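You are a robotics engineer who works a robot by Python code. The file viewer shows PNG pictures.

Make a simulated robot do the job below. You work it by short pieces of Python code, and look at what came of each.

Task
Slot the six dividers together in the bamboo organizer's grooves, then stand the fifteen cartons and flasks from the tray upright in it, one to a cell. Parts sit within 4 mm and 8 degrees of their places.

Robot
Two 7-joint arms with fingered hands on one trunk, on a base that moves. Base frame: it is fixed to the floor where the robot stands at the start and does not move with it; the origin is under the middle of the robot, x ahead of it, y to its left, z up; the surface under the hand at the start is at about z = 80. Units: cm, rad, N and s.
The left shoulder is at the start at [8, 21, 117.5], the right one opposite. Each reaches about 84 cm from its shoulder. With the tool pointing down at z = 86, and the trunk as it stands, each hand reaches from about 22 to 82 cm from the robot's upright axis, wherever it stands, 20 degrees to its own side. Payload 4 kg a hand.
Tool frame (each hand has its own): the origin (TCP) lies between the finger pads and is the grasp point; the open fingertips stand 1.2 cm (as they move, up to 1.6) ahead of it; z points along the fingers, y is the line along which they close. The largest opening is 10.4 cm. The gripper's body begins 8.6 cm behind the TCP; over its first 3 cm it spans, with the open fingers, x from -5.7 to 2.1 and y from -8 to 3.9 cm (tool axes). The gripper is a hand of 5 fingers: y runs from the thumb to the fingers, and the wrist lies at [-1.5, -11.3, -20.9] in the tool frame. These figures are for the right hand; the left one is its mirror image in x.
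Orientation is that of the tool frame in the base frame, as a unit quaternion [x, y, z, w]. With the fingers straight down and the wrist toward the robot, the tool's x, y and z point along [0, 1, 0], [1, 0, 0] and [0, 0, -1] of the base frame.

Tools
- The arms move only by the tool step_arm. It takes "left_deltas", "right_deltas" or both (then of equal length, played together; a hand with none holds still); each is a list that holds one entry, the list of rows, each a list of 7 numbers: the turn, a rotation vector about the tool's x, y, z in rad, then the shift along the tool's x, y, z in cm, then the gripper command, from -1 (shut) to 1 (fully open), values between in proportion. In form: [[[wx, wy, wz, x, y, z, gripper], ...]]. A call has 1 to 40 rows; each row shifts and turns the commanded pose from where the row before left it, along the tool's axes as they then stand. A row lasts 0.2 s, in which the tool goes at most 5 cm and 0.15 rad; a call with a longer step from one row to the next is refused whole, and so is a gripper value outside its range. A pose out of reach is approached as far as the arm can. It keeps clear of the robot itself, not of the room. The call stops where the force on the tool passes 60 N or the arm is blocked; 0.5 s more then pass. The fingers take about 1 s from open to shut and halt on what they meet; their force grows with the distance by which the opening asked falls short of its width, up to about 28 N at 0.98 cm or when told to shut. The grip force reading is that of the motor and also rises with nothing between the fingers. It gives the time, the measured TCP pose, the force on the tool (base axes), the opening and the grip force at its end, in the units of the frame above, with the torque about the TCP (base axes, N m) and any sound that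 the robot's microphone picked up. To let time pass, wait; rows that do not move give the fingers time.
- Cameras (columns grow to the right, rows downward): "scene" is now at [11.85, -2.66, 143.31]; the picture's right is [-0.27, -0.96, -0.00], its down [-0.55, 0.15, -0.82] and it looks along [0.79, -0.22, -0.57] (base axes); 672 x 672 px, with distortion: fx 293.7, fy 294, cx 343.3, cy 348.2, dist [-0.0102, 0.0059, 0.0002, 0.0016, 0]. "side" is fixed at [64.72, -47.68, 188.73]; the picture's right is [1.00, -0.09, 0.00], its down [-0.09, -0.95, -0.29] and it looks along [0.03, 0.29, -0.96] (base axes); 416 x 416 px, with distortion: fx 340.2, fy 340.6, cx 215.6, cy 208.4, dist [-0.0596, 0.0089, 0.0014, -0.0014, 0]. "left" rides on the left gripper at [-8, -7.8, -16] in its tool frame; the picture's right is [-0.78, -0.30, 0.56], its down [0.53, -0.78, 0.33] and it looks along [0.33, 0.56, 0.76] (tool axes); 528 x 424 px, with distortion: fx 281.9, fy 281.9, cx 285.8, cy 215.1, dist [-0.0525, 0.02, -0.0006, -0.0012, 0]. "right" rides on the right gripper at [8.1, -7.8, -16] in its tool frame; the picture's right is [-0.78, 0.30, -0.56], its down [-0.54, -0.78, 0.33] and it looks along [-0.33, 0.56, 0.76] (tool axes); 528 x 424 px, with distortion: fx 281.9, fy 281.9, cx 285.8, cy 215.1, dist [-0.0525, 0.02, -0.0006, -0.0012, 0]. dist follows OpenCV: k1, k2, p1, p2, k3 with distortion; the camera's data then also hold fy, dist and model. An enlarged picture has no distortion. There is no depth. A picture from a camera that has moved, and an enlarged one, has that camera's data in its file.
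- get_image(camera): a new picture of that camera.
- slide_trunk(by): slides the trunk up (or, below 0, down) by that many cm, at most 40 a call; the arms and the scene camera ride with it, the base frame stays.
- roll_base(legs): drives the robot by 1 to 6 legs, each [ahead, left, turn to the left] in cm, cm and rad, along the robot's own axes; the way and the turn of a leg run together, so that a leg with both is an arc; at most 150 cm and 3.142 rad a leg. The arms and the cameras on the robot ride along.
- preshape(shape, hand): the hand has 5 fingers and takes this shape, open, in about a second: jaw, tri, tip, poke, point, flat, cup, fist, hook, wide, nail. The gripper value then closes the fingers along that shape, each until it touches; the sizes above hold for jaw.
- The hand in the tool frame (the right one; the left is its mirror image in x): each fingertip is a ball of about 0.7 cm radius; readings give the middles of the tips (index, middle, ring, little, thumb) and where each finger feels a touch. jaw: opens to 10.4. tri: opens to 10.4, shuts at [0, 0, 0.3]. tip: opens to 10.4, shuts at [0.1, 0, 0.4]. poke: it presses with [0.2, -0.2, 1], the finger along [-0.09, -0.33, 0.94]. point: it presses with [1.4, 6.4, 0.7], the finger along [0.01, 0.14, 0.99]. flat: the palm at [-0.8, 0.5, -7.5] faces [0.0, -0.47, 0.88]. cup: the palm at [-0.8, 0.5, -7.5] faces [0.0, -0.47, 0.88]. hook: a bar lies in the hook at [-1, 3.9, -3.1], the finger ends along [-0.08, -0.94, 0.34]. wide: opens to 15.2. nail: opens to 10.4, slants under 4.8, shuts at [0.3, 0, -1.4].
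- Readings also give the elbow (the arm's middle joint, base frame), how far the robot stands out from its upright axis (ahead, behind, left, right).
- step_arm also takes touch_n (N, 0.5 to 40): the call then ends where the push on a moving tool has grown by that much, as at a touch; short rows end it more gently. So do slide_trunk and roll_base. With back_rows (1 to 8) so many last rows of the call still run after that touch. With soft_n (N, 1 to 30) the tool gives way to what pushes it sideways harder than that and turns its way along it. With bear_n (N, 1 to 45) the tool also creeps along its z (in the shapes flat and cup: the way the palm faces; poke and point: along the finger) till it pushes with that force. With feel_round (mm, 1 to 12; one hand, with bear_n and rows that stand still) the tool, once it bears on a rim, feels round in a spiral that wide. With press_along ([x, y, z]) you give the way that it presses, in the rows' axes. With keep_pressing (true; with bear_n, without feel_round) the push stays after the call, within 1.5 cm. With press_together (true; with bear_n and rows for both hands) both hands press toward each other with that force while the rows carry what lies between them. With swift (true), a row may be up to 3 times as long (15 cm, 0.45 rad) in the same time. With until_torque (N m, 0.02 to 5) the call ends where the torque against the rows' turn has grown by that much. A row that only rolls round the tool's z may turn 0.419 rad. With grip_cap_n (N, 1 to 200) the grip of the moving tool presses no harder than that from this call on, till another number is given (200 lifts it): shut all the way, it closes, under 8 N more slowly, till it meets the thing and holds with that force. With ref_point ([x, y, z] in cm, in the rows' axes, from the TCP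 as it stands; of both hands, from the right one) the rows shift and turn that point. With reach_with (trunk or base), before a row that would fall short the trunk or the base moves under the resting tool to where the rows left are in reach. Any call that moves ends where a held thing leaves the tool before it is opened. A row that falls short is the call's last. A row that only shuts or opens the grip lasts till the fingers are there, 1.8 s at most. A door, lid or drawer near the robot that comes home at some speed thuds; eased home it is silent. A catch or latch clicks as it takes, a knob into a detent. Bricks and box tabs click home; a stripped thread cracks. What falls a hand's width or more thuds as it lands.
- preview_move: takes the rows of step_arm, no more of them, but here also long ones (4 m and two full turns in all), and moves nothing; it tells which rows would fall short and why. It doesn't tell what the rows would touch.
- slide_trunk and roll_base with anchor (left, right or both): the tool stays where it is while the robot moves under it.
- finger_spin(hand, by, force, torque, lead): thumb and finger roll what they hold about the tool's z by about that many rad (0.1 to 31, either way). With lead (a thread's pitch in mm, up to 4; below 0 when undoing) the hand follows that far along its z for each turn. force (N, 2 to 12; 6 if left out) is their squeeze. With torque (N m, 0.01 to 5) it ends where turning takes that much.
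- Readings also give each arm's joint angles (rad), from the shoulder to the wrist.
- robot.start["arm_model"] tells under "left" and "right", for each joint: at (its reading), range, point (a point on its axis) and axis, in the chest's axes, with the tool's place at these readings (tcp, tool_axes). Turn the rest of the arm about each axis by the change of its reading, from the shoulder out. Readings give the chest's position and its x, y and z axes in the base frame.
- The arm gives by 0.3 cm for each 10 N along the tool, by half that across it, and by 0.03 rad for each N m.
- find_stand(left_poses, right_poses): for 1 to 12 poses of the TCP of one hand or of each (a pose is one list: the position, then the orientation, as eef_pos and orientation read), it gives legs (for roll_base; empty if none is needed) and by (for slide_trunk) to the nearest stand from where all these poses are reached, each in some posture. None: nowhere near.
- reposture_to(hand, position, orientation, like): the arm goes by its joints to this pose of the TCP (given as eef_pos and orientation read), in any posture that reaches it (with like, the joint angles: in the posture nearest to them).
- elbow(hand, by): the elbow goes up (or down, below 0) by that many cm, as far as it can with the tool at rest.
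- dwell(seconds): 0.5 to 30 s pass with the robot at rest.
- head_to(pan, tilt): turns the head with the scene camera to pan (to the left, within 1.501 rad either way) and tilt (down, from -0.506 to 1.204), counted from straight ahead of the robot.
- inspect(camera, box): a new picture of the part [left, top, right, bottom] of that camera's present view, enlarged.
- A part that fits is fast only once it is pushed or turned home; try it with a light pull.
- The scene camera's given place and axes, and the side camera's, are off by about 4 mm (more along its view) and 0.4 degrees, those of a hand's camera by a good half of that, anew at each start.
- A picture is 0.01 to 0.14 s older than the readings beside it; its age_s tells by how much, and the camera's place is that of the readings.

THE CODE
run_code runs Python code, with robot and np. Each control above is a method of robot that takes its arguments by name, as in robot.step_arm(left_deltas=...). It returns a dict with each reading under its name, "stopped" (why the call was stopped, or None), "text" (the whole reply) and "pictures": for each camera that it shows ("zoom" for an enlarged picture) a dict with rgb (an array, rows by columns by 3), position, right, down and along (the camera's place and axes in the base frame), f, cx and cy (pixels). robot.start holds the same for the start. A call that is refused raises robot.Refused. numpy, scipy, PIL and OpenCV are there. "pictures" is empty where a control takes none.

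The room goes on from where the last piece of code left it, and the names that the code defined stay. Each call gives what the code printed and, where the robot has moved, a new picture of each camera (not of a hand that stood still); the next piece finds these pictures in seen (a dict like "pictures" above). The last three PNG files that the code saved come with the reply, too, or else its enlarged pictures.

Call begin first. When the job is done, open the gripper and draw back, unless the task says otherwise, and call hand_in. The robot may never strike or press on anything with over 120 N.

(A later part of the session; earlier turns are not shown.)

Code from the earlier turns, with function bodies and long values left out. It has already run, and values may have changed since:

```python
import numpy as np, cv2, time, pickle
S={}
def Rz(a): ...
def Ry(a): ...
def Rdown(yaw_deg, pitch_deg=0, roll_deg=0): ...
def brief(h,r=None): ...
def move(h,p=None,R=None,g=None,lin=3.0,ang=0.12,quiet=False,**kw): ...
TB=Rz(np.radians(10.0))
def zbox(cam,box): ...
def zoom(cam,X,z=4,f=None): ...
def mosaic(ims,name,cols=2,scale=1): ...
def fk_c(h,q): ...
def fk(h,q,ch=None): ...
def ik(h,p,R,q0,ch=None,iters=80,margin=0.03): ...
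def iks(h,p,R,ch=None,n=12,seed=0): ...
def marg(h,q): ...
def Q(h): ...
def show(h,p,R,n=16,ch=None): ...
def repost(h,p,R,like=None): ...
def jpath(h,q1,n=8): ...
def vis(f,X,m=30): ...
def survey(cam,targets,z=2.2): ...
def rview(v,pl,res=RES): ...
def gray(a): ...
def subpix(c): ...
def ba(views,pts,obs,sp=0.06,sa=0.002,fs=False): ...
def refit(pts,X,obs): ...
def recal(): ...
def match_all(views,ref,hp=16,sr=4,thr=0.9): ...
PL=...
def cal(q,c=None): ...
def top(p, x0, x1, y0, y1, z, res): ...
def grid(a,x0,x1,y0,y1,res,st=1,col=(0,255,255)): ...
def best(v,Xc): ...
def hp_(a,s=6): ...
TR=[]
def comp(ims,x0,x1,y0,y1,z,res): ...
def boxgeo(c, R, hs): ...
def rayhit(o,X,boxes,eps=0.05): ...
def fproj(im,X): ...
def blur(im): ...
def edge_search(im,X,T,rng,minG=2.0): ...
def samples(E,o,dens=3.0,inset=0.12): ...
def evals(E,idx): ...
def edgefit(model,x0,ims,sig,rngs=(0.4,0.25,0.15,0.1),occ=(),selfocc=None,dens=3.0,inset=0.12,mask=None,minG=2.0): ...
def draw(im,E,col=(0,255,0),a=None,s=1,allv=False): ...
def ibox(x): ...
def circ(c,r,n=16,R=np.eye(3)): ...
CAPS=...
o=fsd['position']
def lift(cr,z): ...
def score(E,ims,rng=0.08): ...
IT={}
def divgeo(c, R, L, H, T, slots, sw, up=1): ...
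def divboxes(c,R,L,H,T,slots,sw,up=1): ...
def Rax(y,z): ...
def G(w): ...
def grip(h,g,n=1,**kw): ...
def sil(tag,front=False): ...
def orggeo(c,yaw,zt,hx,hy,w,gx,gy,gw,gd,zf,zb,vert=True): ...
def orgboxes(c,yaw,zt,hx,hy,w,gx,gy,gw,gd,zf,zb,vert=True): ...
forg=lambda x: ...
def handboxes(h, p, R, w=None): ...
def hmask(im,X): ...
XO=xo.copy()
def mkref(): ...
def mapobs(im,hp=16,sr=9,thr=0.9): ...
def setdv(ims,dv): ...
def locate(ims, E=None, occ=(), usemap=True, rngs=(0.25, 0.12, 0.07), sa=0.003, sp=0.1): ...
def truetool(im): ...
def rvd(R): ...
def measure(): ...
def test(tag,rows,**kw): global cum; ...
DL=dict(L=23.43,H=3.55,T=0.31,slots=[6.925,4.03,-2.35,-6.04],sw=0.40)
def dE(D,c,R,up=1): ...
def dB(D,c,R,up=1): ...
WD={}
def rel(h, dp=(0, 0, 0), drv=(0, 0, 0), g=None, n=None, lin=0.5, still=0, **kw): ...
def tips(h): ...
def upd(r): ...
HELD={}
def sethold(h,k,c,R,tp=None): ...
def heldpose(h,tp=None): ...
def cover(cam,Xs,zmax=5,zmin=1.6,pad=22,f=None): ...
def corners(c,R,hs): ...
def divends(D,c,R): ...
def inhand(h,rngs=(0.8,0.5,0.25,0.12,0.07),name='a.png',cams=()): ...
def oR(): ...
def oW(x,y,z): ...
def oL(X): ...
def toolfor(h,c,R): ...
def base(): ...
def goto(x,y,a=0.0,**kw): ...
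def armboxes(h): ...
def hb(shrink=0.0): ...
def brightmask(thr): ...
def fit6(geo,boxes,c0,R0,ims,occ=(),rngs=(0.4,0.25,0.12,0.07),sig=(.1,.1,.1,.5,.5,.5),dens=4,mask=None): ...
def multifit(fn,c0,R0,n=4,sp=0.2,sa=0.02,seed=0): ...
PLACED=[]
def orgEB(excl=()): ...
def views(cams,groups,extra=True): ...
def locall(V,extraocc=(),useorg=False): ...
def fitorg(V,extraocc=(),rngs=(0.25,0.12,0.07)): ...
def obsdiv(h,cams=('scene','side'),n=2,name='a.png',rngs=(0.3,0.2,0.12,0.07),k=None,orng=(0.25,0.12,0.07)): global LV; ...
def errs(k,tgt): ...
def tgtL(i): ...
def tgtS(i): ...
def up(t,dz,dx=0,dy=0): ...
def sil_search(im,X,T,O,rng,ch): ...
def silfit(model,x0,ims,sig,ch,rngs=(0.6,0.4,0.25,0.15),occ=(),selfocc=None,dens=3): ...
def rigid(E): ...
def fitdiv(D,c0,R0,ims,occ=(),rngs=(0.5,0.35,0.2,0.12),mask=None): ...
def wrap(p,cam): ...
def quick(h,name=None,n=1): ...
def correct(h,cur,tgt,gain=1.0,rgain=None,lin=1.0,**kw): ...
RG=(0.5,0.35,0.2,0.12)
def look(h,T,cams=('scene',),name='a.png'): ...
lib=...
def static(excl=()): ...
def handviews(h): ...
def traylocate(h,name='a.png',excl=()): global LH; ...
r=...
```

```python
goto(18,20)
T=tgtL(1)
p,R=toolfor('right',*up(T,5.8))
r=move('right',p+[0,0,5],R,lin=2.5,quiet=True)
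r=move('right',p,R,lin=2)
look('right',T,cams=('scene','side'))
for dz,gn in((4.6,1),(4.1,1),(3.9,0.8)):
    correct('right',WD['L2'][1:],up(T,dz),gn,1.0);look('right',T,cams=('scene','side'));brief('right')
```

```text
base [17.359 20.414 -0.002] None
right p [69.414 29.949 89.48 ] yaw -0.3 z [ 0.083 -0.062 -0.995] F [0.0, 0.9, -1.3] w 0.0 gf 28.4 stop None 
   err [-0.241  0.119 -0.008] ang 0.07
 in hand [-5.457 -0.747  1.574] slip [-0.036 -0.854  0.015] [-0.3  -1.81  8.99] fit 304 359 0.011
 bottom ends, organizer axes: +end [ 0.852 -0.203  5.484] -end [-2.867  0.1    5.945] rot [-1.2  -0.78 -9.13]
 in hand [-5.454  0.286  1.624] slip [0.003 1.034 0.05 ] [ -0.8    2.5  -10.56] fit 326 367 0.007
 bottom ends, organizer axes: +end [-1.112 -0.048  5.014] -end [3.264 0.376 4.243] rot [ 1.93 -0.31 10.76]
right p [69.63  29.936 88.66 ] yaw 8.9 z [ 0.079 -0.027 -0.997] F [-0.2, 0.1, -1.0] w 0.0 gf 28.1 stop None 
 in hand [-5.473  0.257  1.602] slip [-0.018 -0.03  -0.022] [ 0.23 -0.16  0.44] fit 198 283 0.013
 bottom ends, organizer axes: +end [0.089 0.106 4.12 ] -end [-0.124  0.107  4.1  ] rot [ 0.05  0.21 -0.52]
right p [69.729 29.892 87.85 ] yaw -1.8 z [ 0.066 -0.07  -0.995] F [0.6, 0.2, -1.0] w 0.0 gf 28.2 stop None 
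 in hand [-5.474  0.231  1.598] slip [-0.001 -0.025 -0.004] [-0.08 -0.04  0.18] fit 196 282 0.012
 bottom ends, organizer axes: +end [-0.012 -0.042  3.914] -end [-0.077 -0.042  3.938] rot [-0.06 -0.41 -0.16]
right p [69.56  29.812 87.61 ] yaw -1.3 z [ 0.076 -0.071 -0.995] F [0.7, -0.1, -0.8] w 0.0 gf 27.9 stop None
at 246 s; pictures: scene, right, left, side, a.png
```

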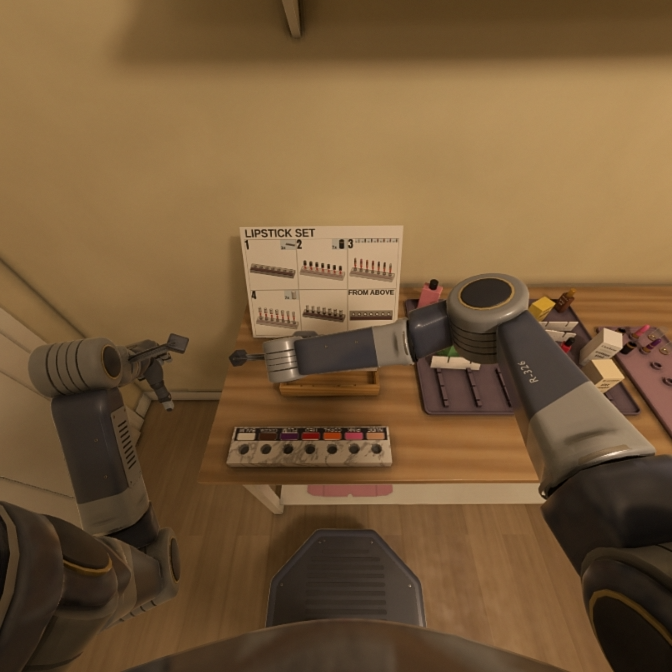

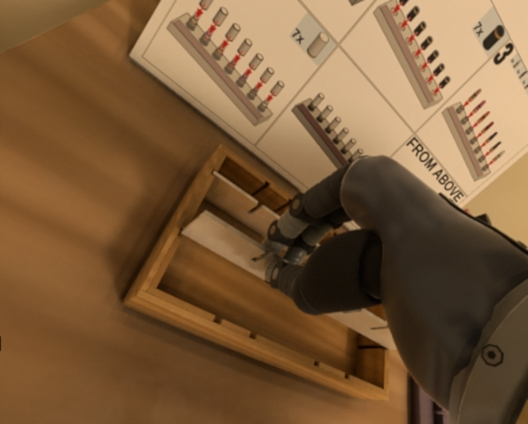

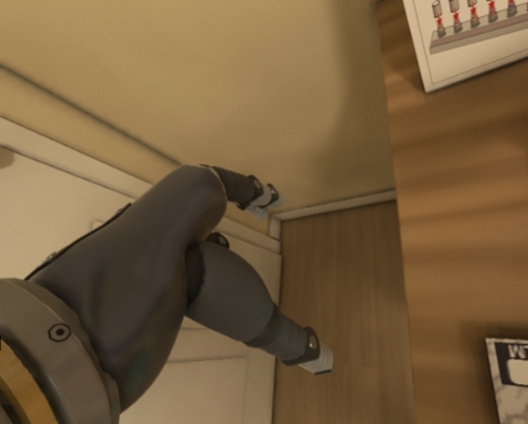

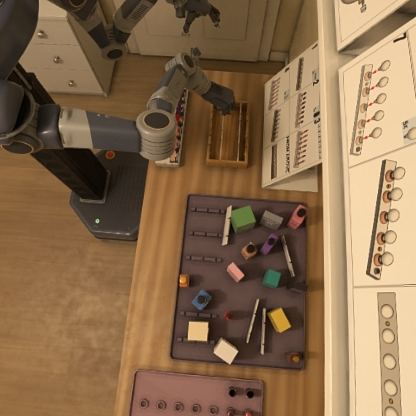

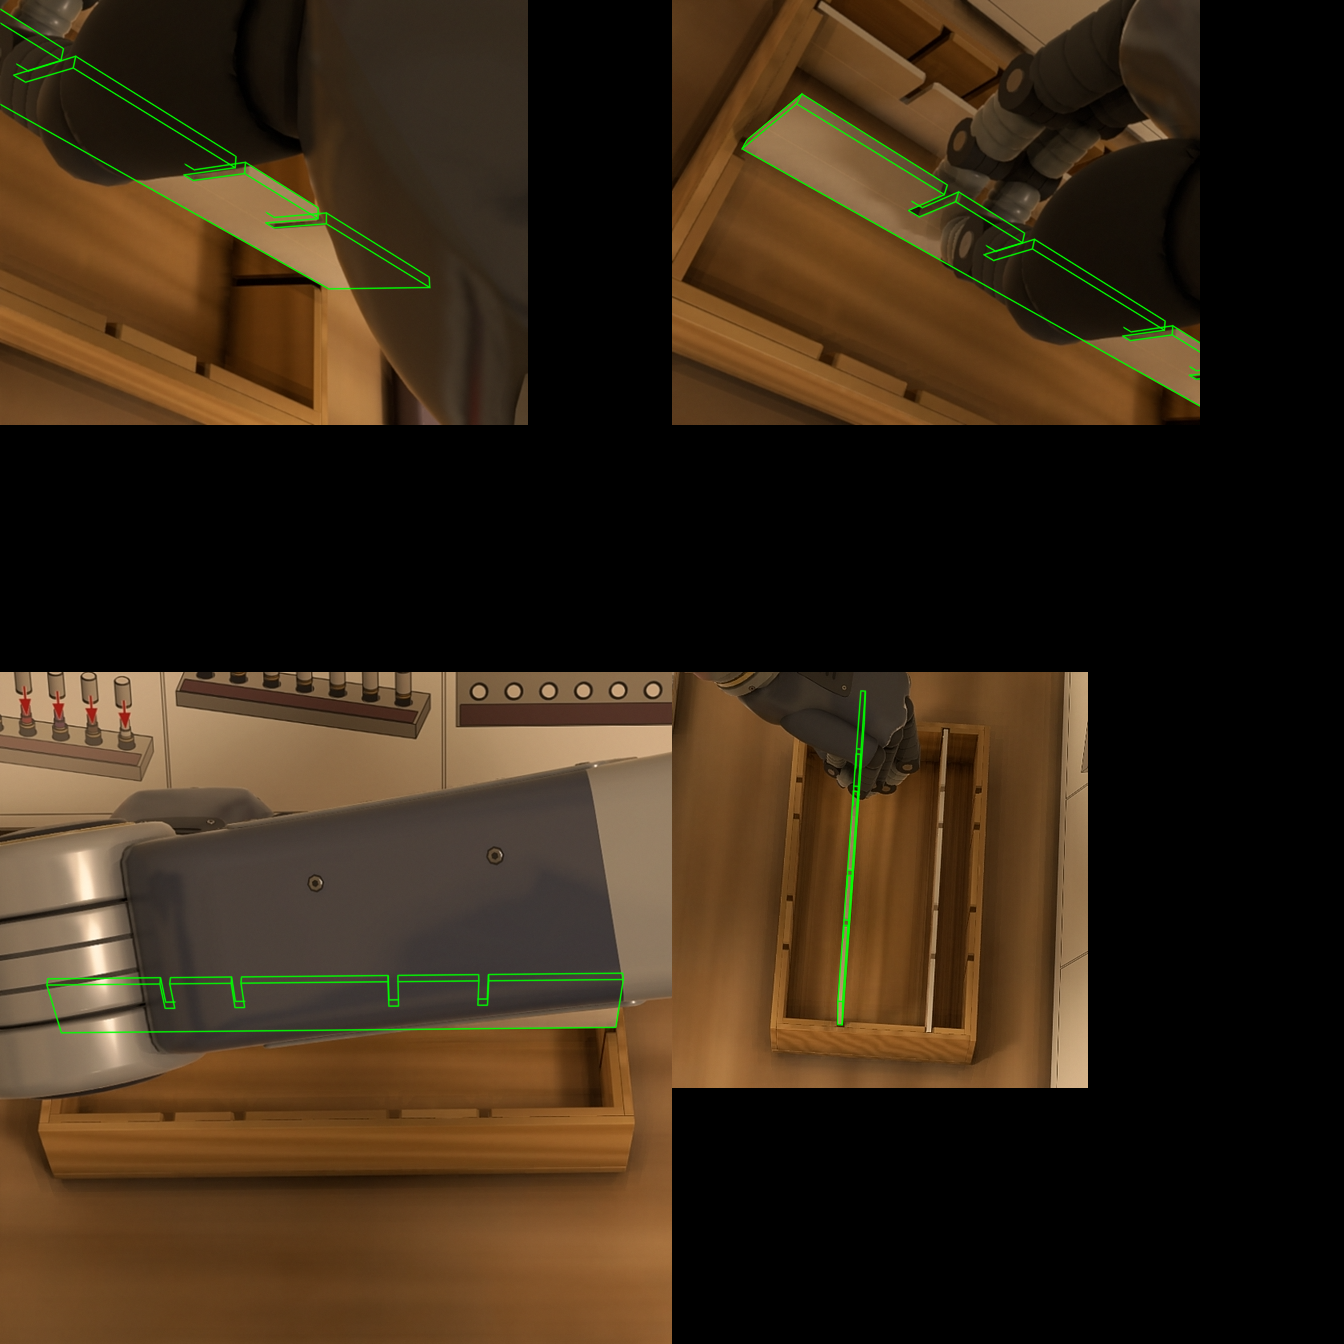

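```python
correct('right',WD['L2'][1:],up(T,3.2),0.8,0.8,touch_n=4);brief('right');print(S['right_torque'])
e,_=look('right',T,cams=('scene','side'))
```

```text
right p [69.654 29.971 86.83 ] yaw -1.4 z [ 0.066 -0.073 -0.995] F [0.2, -0.4, -0.6] w 0.0 gf 27.7 stop None 
[0.02, -0.01, 0.01]
 in hand [-5.48   0.212  1.517] slip [-0.006 -0.02  -0.082] [-0.06 -1.1   0.17] fit 197 271 0.015
 bottom ends, organizer axes: +end [ 0.053 -0.029  3.032] -end [-0.082 -0.024  3.498] rot [-1.14  0.16 -0.33]
at 247 s; pictures: scene, right, side, a.png
```

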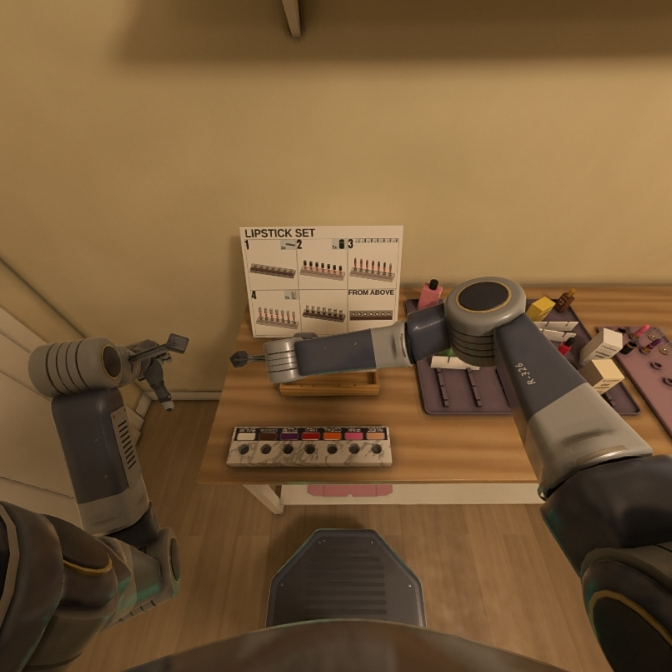

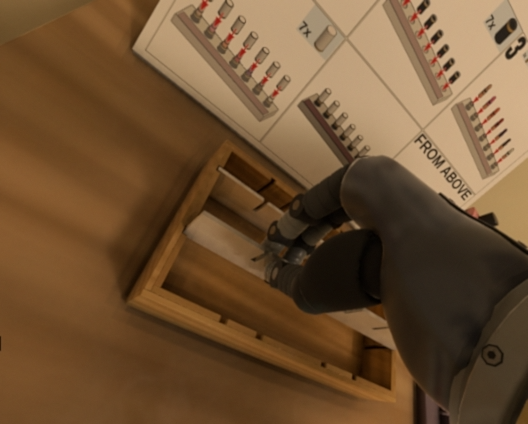

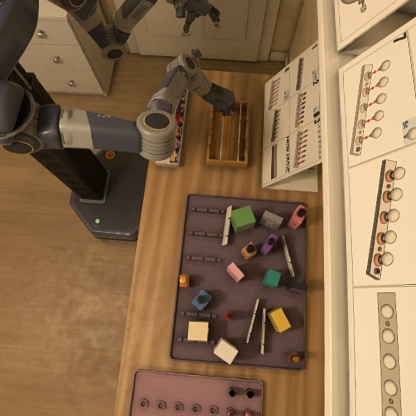

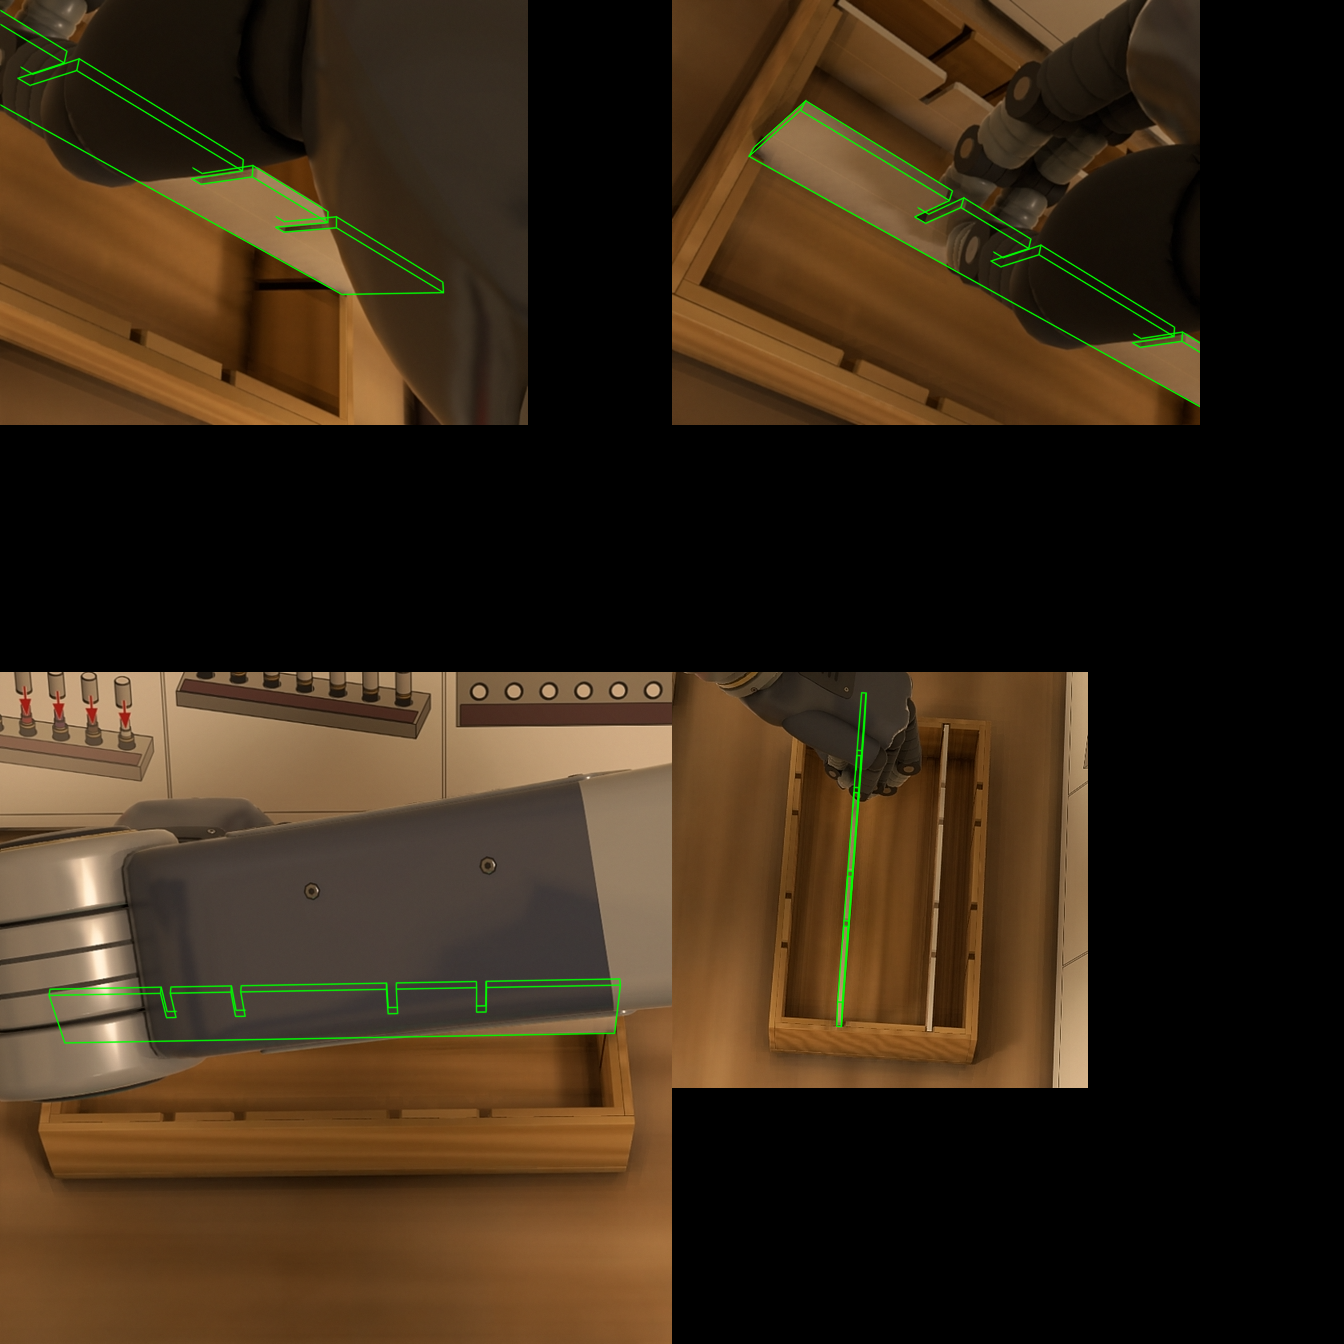

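```python
c,R=WD['L2'][1:]
correct('right',(c,R),(c+[0.06,0.0,0],Rz(np.radians(0.4))@R),1,1,touch_n=4);brief('right')
e,_=look('right',T,cams=('scene','side'))
```

```text
right p [69.672 29.923 86.84 ] yaw -0.9 z [ 0.061 -0.076 -0.995] F [-1.3, -0.2, 0.3] w 0.0 gf 27.7 stop None 
 in hand [-5.437  0.184  1.621] slip [ 0.043 -0.028  0.104] [-0.05  1.1   0.33] fit 199 274 0.015
 bottom ends, organizer axes: +end [ 0.048 -0.001  3.14 ] -end [-0.017 -0.001  3.2  ] rot [-0.15  0.08 -0.16]
at 248 s; pictures: scene, side, a.png
```

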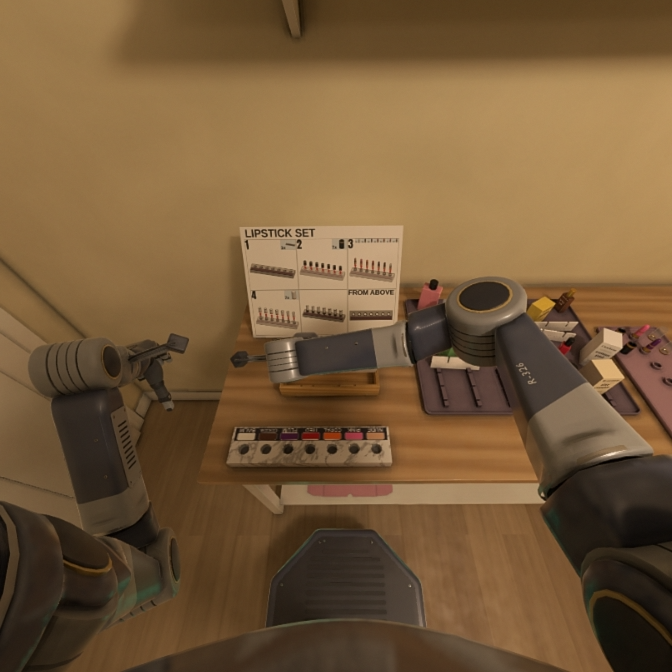

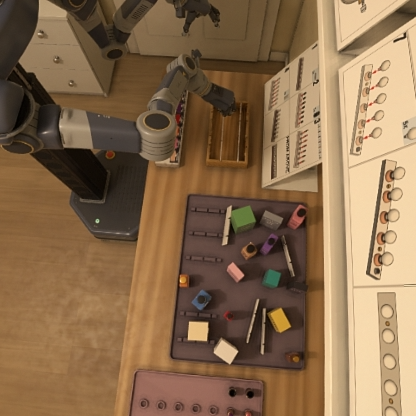

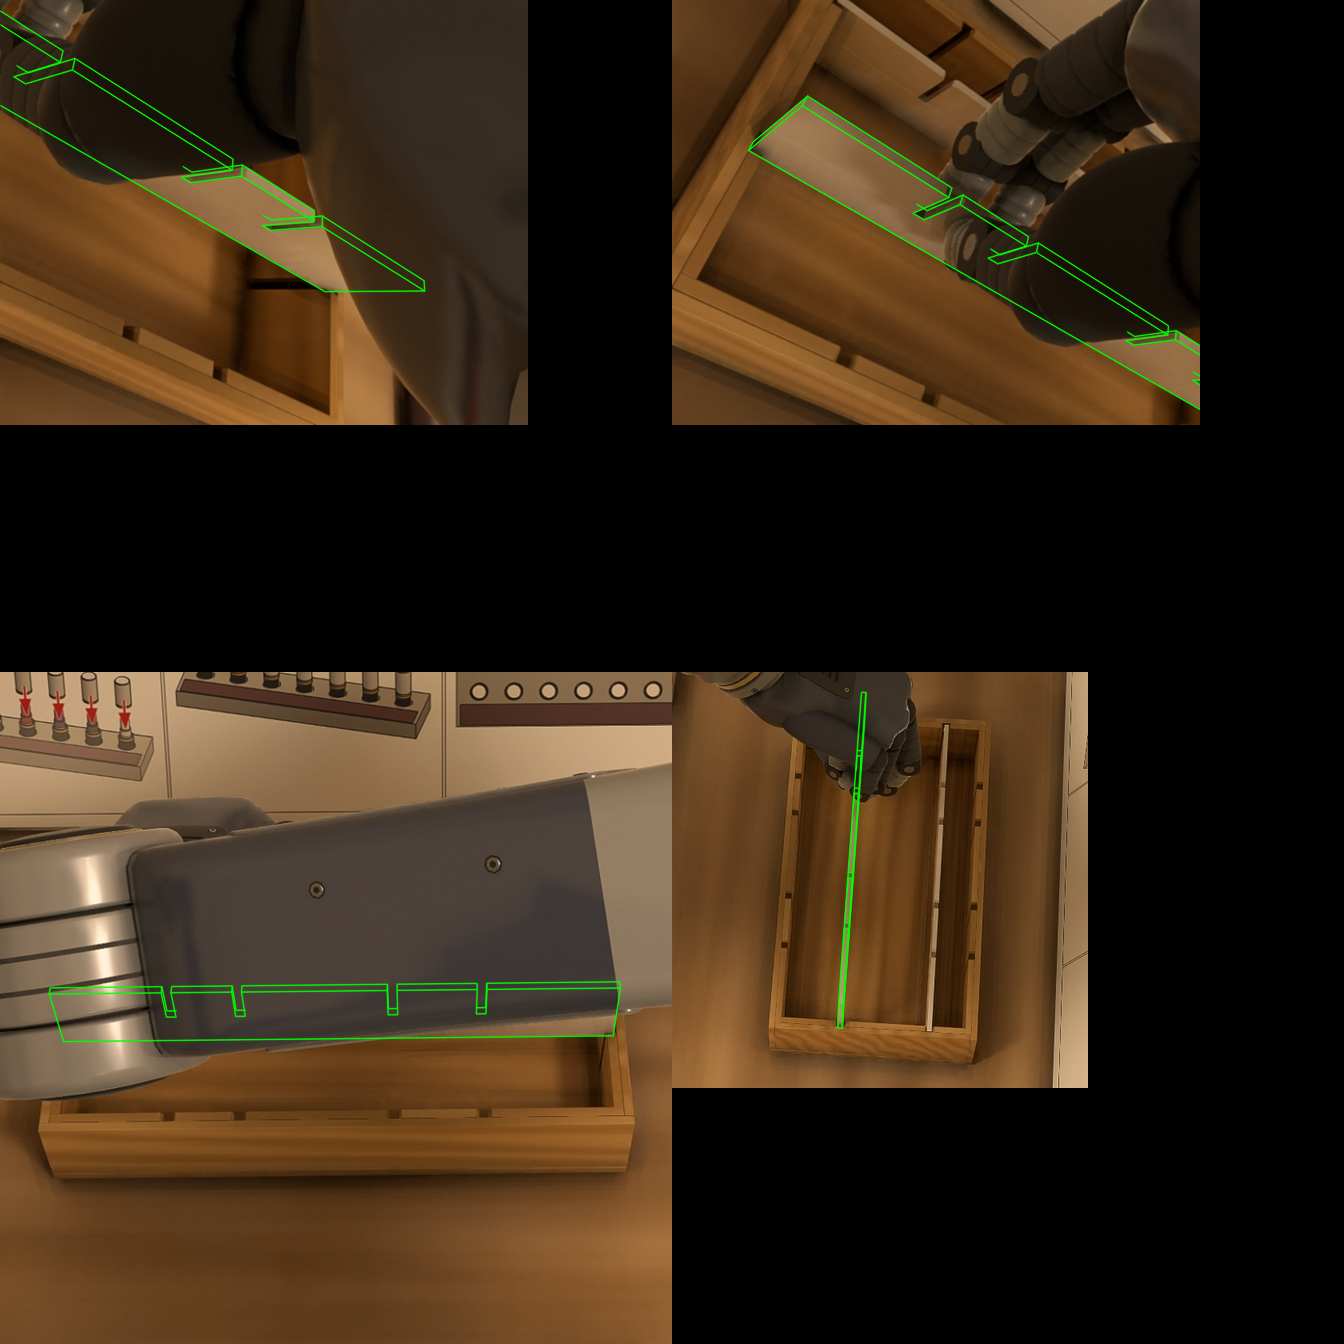

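```python
for i in range(2):
    r=rel('right',[0,0,-0.95],n=1,touch_n=4);brief('right')
    if r['stopped']: break
e,_=look('right',T,cams=('scene','side'))
if abs(e[0,2]-e[1,2])<0.4 and e[:,2].max()<1.6:
    r=rel('right',[0,0,-e[:,2].min()+0.15],n=1,touch_n=4);brief('right')
    r=grip('right',G(1.0),2);tips('right')
    r=rel('right',[0,0,4],lin=1);brief('right')
    del HELD['right'];WD['L2']=(DL,*T);PLACED.append('L2')
    obsdiv('right',k='L2',n=1,rngs=RG);errs('L2',T)
```

```text
right p [69.656 29.9   86.05 ] yaw -0.8 z [ 0.062 -0.072 -0.995] F [-0.3, -0.1, 0.1] w 0.0 gf 28.1 stop None 
right p [69.562 29.914 85.01 ] yaw -0.8 z [ 0.062 -0.072 -0.995] F [0.4, -0.9, -1.0] w 0.0 gf 28.4 stop None 
  ( right on organizer edges) {'nmap': 7, 'nedge': 599, 'med': 0.0117, 'sd': array([0.007, 0.006, 0.021])}
 in hand [-5.434  0.176  1.592] slip [ 0.003 -0.008 -0.028] [ 0.06 -0.14  0.05] fit 171 217 0.018
 bottom ends, organizer axes: +end [0.064 0.032 1.252] -end [-0.006  0.032  1.353] rot [-0.25  0.03 -0.17]
right p [69.625 29.905 83.86 ] yaw -0.9 z [ 0.062 -0.072 -0.995] F [0.3, -0.4, 0.3] w 0.0 gf 27.3 stop None 
right w 1.07 gf 0.0 [[0.87, 1.25, 0.4], [-0.89, 1.22, 0.33], [-2.54, -0.63, -5.82], [-3.69, -0.81, -6.35], [0.02, -1.33, 0.33]] []
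right p [69.736 29.965 87.92 ] yaw -0.8 z [ 0.062 -0.072 -0.995] F [-0.5, -0.9, 0.2] w 1.07 gf 0.1 stop None 
 bottom ends, organizer axes: +end [ 0.055 -0.011  0.033] -end [-0.017 -0.011  0.021] rot [ 0.03  0.23 -0.18]
at 253 s; pictures: scene, right, side, a.png
```

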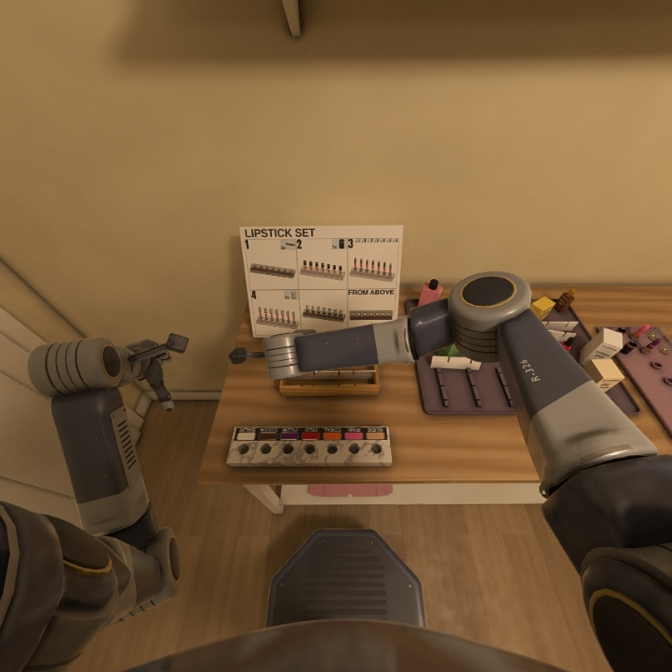

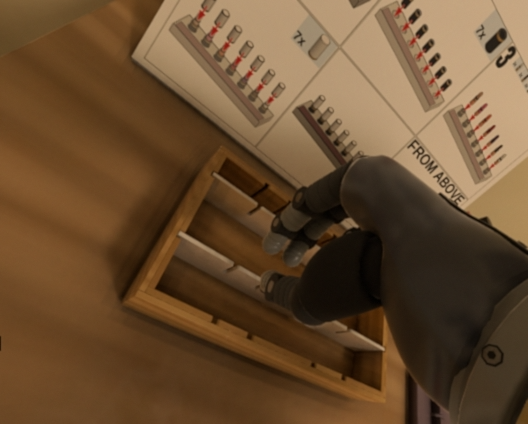

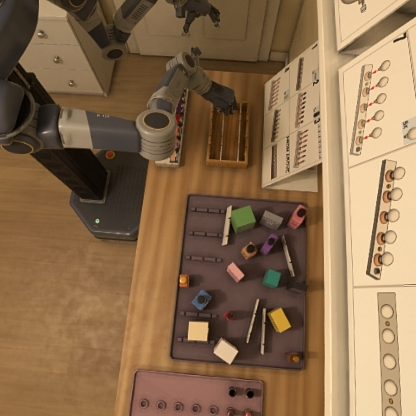

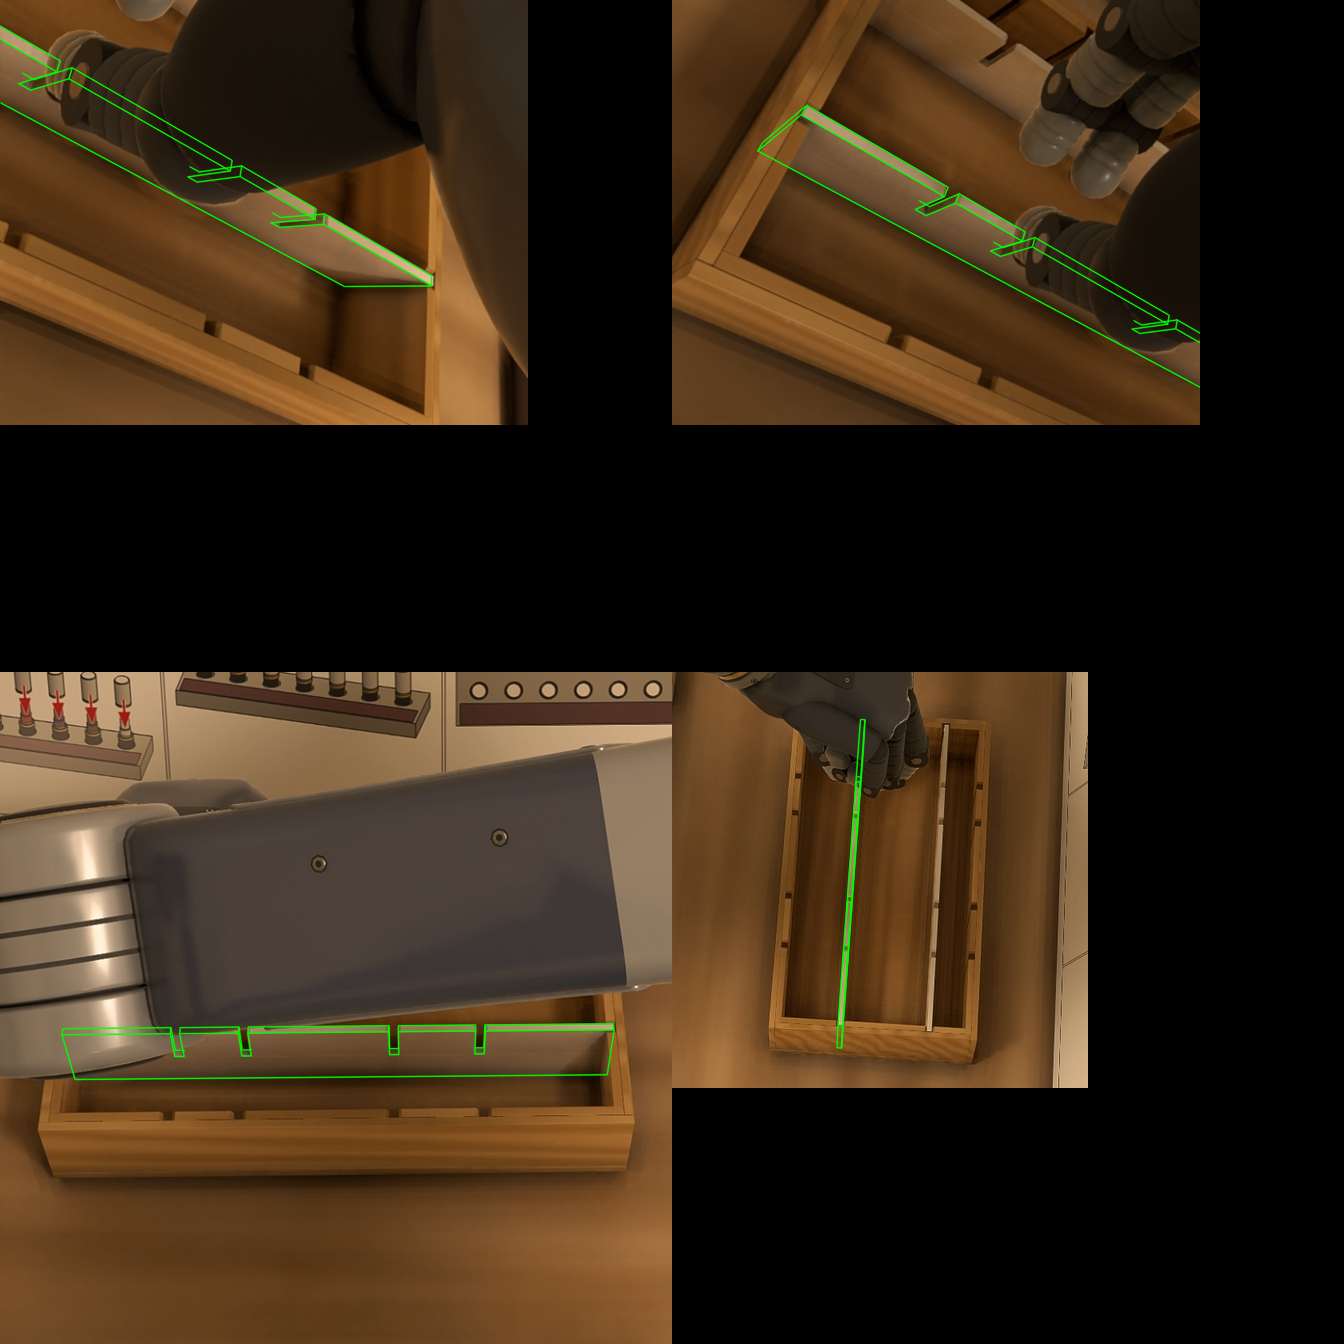

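```python
r=move('right',[64,20,101],Rdown(0),quiet=True)
upd(robot.slide_trunk(by=4))
goto(18,4)
r=move('right',[60,-14,100],Rdown(0),quiet=True)
r=upd(robot.elbow(hand='right',by=-25));print(Q('right'),TB@np.array(S['right_elbow']))
z1=zoom('side',[74,-9,83],6);z2=zoom('right',[74,-9,83],3);z3=zoom('scene',[74,-9,83],6)
E,B=static()
mosaic([z1,z2,z3,draw(z2,E)],'a.png')
```

```text
base [18.283  3.772  0.002] None
[ 1.117  0.726 -1.489  2.211  0.387 -1.62   0.726] [ 32.793 -35.789 105.06 ]
at 261 s; pictures: scene, right, left, side, a.png
```

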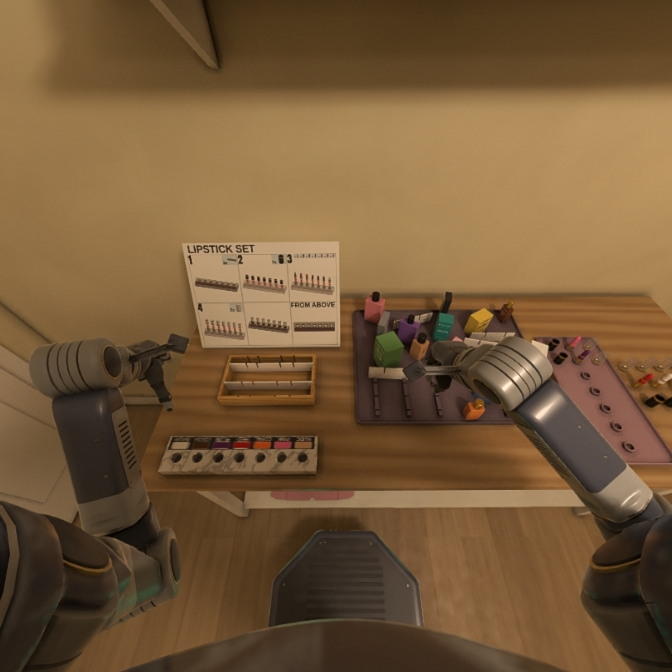

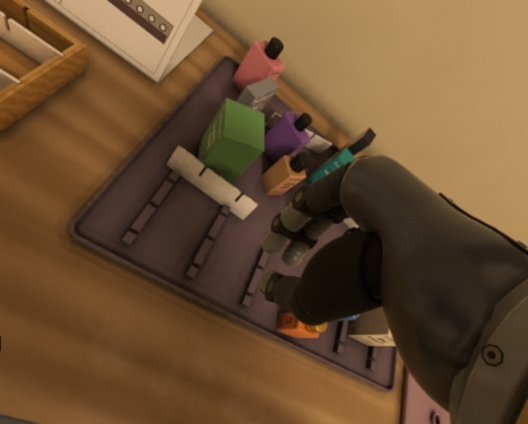

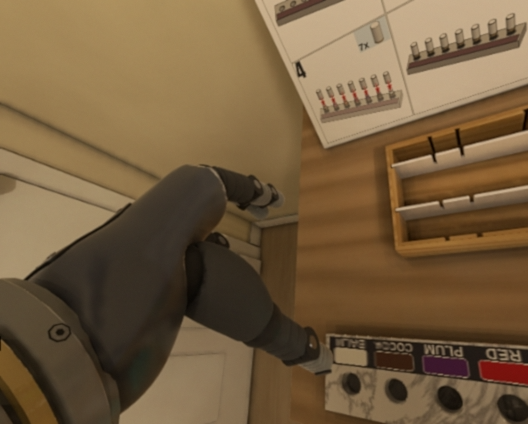

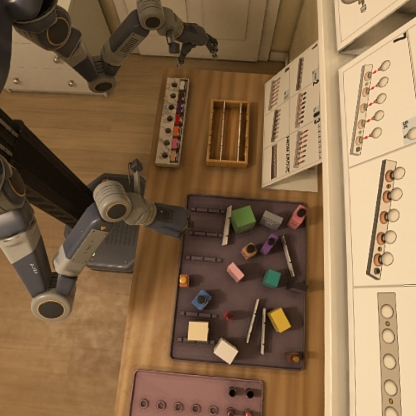

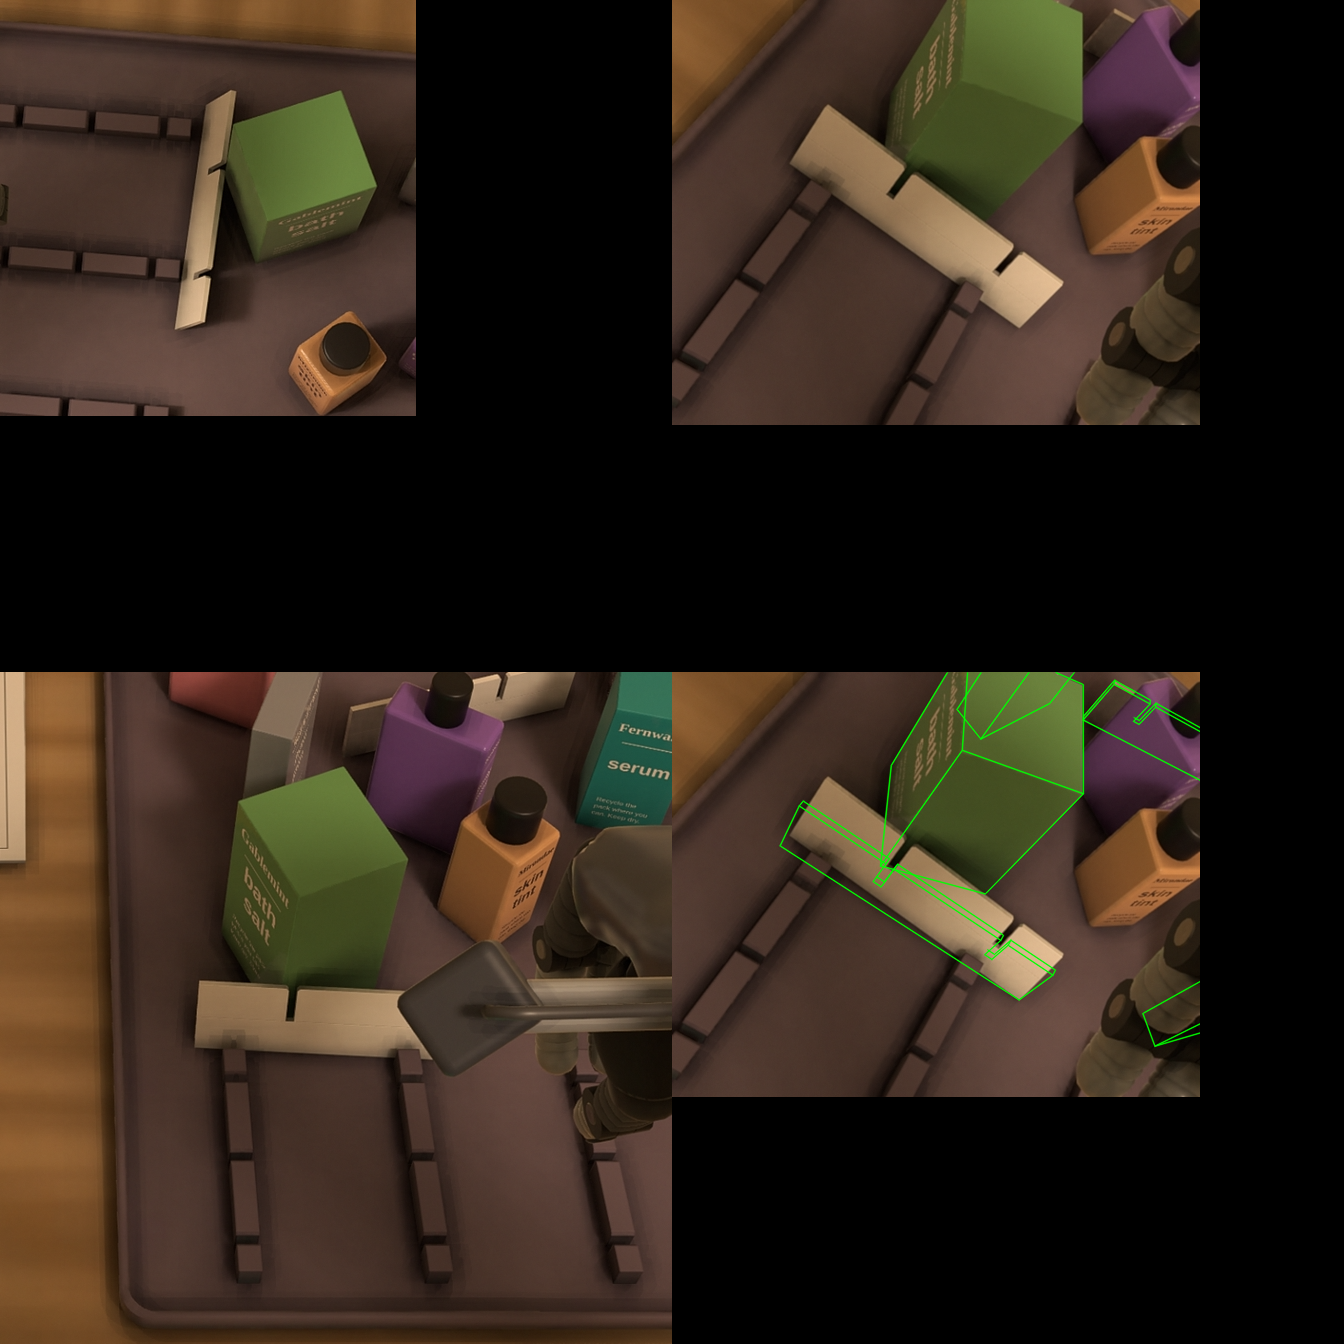

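```python
lib=r'''
def handspheres(h,w,shape='tri',step_=0.6):
    ws=[0,1.05,3.45,7.0,10.4]
    I=lambda a:np.array([np.interp(w,ws,[p[i] for p in a]) for i in range(2)])
    tt=I([(-.65,.28),(-1.27,.3),(-2.5,.32),(-4.2,.32),(-5.95,.22)]);ti=I([(-1.65,-1.45),(-2.25,-1.5),(-3.5,-1.55),(-4.75,-1.7),(-6.1,-1.8)]);tm=I([(-2.8,-4.8),(-3.2,-4.9),(-3.8,-5),(-4.3,-5),(-5,-5.2)])
    it=I([(.65,.4),(1.27,.38),(2.4,.4),(4.15,.4),(5.8,.3)]);idp=I([(1.6,-.75),(2.15,-.85),(3.4,-.85),(4.75,-1),(6,-1.2)]);ip=I([(2.6,-3.2),(3,-3.3),(3.9,-3.4),(4.75,-3.65),(5.6,-3.9)])
    md=I([(2.15,-.35),(2.75,-.45),(3.9,-.6),(5.4,-.85),(6.6,-1)]);mp=I([(3.7,-2.9),(4.15,-3),(5,-3.3),(5.85,-3.7),(6.6,-3.9)])
    xi={'tri':.9,'tip':.05,'jaw':.62}[shape];xm={'tri':-.9,'jaw':-1.1,'tip':0}[shape]
    ch={'thumb':[((0,*tt),.76),((.15,*ti),.92),((.4,*tm),1.1),((.7,(tm[0]-2.7)/2,-7.4),1.5),((.95,-2.7,-9.8),1.45)],
        'index':[((xi,*it),.72),((xi*.8+.2,*idp),.75),((xi*.5+.5,*ip),.88),((1.,3,-8),.95)]}
    if shape=='tip': ch['middle']=[((-.83,-.41,-4.62),.72),((-.85,.4,-3),.72),((-.9,3.25,-2.85),.8),((-1,3.3,-8.2),.95)]
    else: ch['middle']=[((xm,*it),.72),((xm,*md),.75),((-1,*mp),.88),((-1,3.3,-8.2),.95)]
    if shape=='jaw':
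        ch['ring']=[((-2.7,it[0]+.1,0),.72),((-2.7,idp[0]+.2,-1.1),.75),((-2.8,ip[0]+.3,-3.6),.85),((-2.8,2.9,-8),.9)]
        ch['little']=[((-4.3,it[0]+.3,-1.25),.7),((-4.4,ip[0]-.3,-4.5),.8),((-4.6,2.4,-8.2),.9)]
    else:
        ch['ring']=[((-2.5,-.7,-5.5),.72),((-2.5,-.1,-3.7),.72),((-2.6,2.5,-3.35),.8),((-2.8,2.9,-8),.9)]
        ch['little']=[((-3.6,-.8,-6.2),.7),((-4,0,-4.6),.7),((-4.4,2.2,-4.4),.78),((-4.6,2.4,-8.2),.9)]
    for x in(0.6,-1.5,-3.7): ch['palm%g'%x]=[((x,1.8,-8.6),1.7),((x,-2.5,-11),1.9),((x*.8-.3,-5.5,-12.6),2.2)]
    ch['wrist']=[((-1.5,-7.3,-15.3),3.6),((-1.5,-11.3,-20.9),4.6)]
    ch['cam']=[((8.6,-8.6,-17.2),2.6),((1,-9,-18),1.2)]
    C=[];N=[]
    for n,c in ch.items():
        for (a,ra),(b,rb) in zip(c[:-1],c[1:]):
            a=np.array(a);b=np.array(b);m=int(np.ceil(np.linalg.norm(b-a)/max(step_,min(ra,rb)*0.5)))+1
            for s in np.linspace(0,1,m): C.append([*(a+(b-a)*s),ra+(rb-ra)*s]);N.append(n)
    C=np.array(C)
    if h=='left': C[:,0]*=-1
    return C,N
CAP={}
def obstacles(excl=()):
    O=[]
    for k,(D,c,R) in WD.items():
        if k not in excl: O.append((k,'b',(c,R,np.array([D['L']/2,D['T']/2,D['H']/2]))))
    for k,x in IT.items():
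        if k in excl: continue
        O.append((k,'b',ibox(x)))
        if k in CAP: O.append((k+'cap','c',(x[:2],CAP[k][0],x[6],x[6]+CAP[k][1])))
    for s in(-1,1):
        O.append(('wall','b',(oW(s*(XO[4]+.4),0,82.3),oR(),np.array([.4,12.2,2.01]))));O.append(('wall','b',(oW(0,s*(XO[5]+.4),82.3),oR(),np.array([6.9,.4,2.01]))))
    O.append(('table','b',(np.array([75,-30,79.]),np.eye(3),np.array([30,80,1.6]))))
    pl=PL['card'];n=np.cross(pl['ex'],pl['ey']);O.append(('card','b',(pl['O']+pl['ex']*21.3+pl['ey']*13.5,np.c_[pl['ex'],pl['ey'],n],np.array([21.3,16.5,.2]))))
    O.append(('backwall','b',(np.array([107,0,120.]),np.eye(3),np.array([2,150,60]))))
    return O
def sdist(X,o):
    if o[1]=='b':
        c,R,hs=o[2];q=np.abs((X-c)@R)-hs
    else:
        c,r,z0,z1=o[2];q=np.c_[np.linalg.norm(X[:,:2]-c,axis=1)-r,np.abs(X[:,2]-(z0+z1)/2)-(z1-z0)/2]
    return np.linalg.norm(np.maximum(q,0),axis=1)+np.minimum(q.max(1),0)
_HS={}
def clear(h,p,R,w,shape='tri',excl=(),O=None,top_=3):
    key=(h,round(w,2),shape)
    if key not in _HS: _HS[key]=handspheres(h,w,shape)
    C,N=_HS[key];X=np.array(p,float)+C[:,:3]@R.T;out=[]
    for o in (obstacles(excl) if O is None else O):
        d=sdist(X,o)-C[:,3];i=d.argmin();out.append((round(float(d[i]),2),o[0],N[i]))
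    return sorted(out)[:top_]
'''
open('lib22.py','w').write(lib); exec(lib)
# caps of the flasks: radius and height from the two fixed views
for k,(u,v,rr) in CAPS.items():
    x=IT[k];bestz=None
    for z in np.arange(x[6]+0.8,x[6]+3.6,0.05):
        c=lift([(u,v)],z)[0];r_=rr/24*(o[2]-z)/(o[2]-84)
        s=score(circ(c,r_*0.97,12),TR,0.06)-20*np.linalg.norm(c[:2]-x[:2])**2*5
        if bestz is None or s>bestz[0]: bestz=(s,z,c,r_)
    print(k,x,'cap',bestz[2],'r %.2f'%bestz[3]);CAP[k]=(bestz[3],bestz[1]-x[6])
D,c,R=WD['S1']
R0_=Rz(np.radians(-2.5))@Ry(np.radians(26))@R;c0=np.array([73.95,-8.9,82.25])
ims=[z1,z2,z3]
c,R,inf=multifit(lambda c,R:fitdiv(D,c,R,ims,occ=hb(0.3)),c0,R0_,3);print(c,R,inf);WD['S1']=(D,c,R)
mosaic([draw(i,dE(D,c,R)) for i in ims],'a.png')
```

```text
rose [  95.945   -5.167 -117.095    5.3      3.169   80.785   89.149] cap [95.899 -5.261 91.349] r 1.16
purple [  87.052  -14.708 -120.986    5.3      2.449   80.813   88.585] cap [ 87.12  -14.662  90.735] r 0.97
tan [  81.137  -17.106 -142.106    3.29     3.133   80.635   87.423] cap [ 81.212 -17.116  89.673] r 1.18
red [  76.212  -36.821 -126.762    1.87     2.341   80.747   86.917] cap [ 76.224 -36.748  89.267] r 0.75
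blue [  68.015  -32.934 -125.596    4.908    3.721   80.818   86.803] cap [ 68.031 -32.869  89.253] r 1.15
orange [ 62.15 -27.8  -90.5    3.45   2.35  80.6   85.3 ] cap [ 62.113 -27.775  87.85 ] r 0.96
brown [  95.2   -46.8  -170.      3.1     1.95   80.6    87.  ] cap [ 95.481 -46.71   88.65 ] r 0.80
[73.862 -8.973 82.26 ] [[-0.062  0.933  0.355]
 [-0.998 -0.056 -0.026]
 [-0.004 -0.356  0.934]] {'n': 649, 'inl': 530, 'med': 0.016053229899516238, 'sd': array([0.002, 0.002, 0.001, 0.003, 0.004, 0.008])}
at 261 s; pictures: a.png
```

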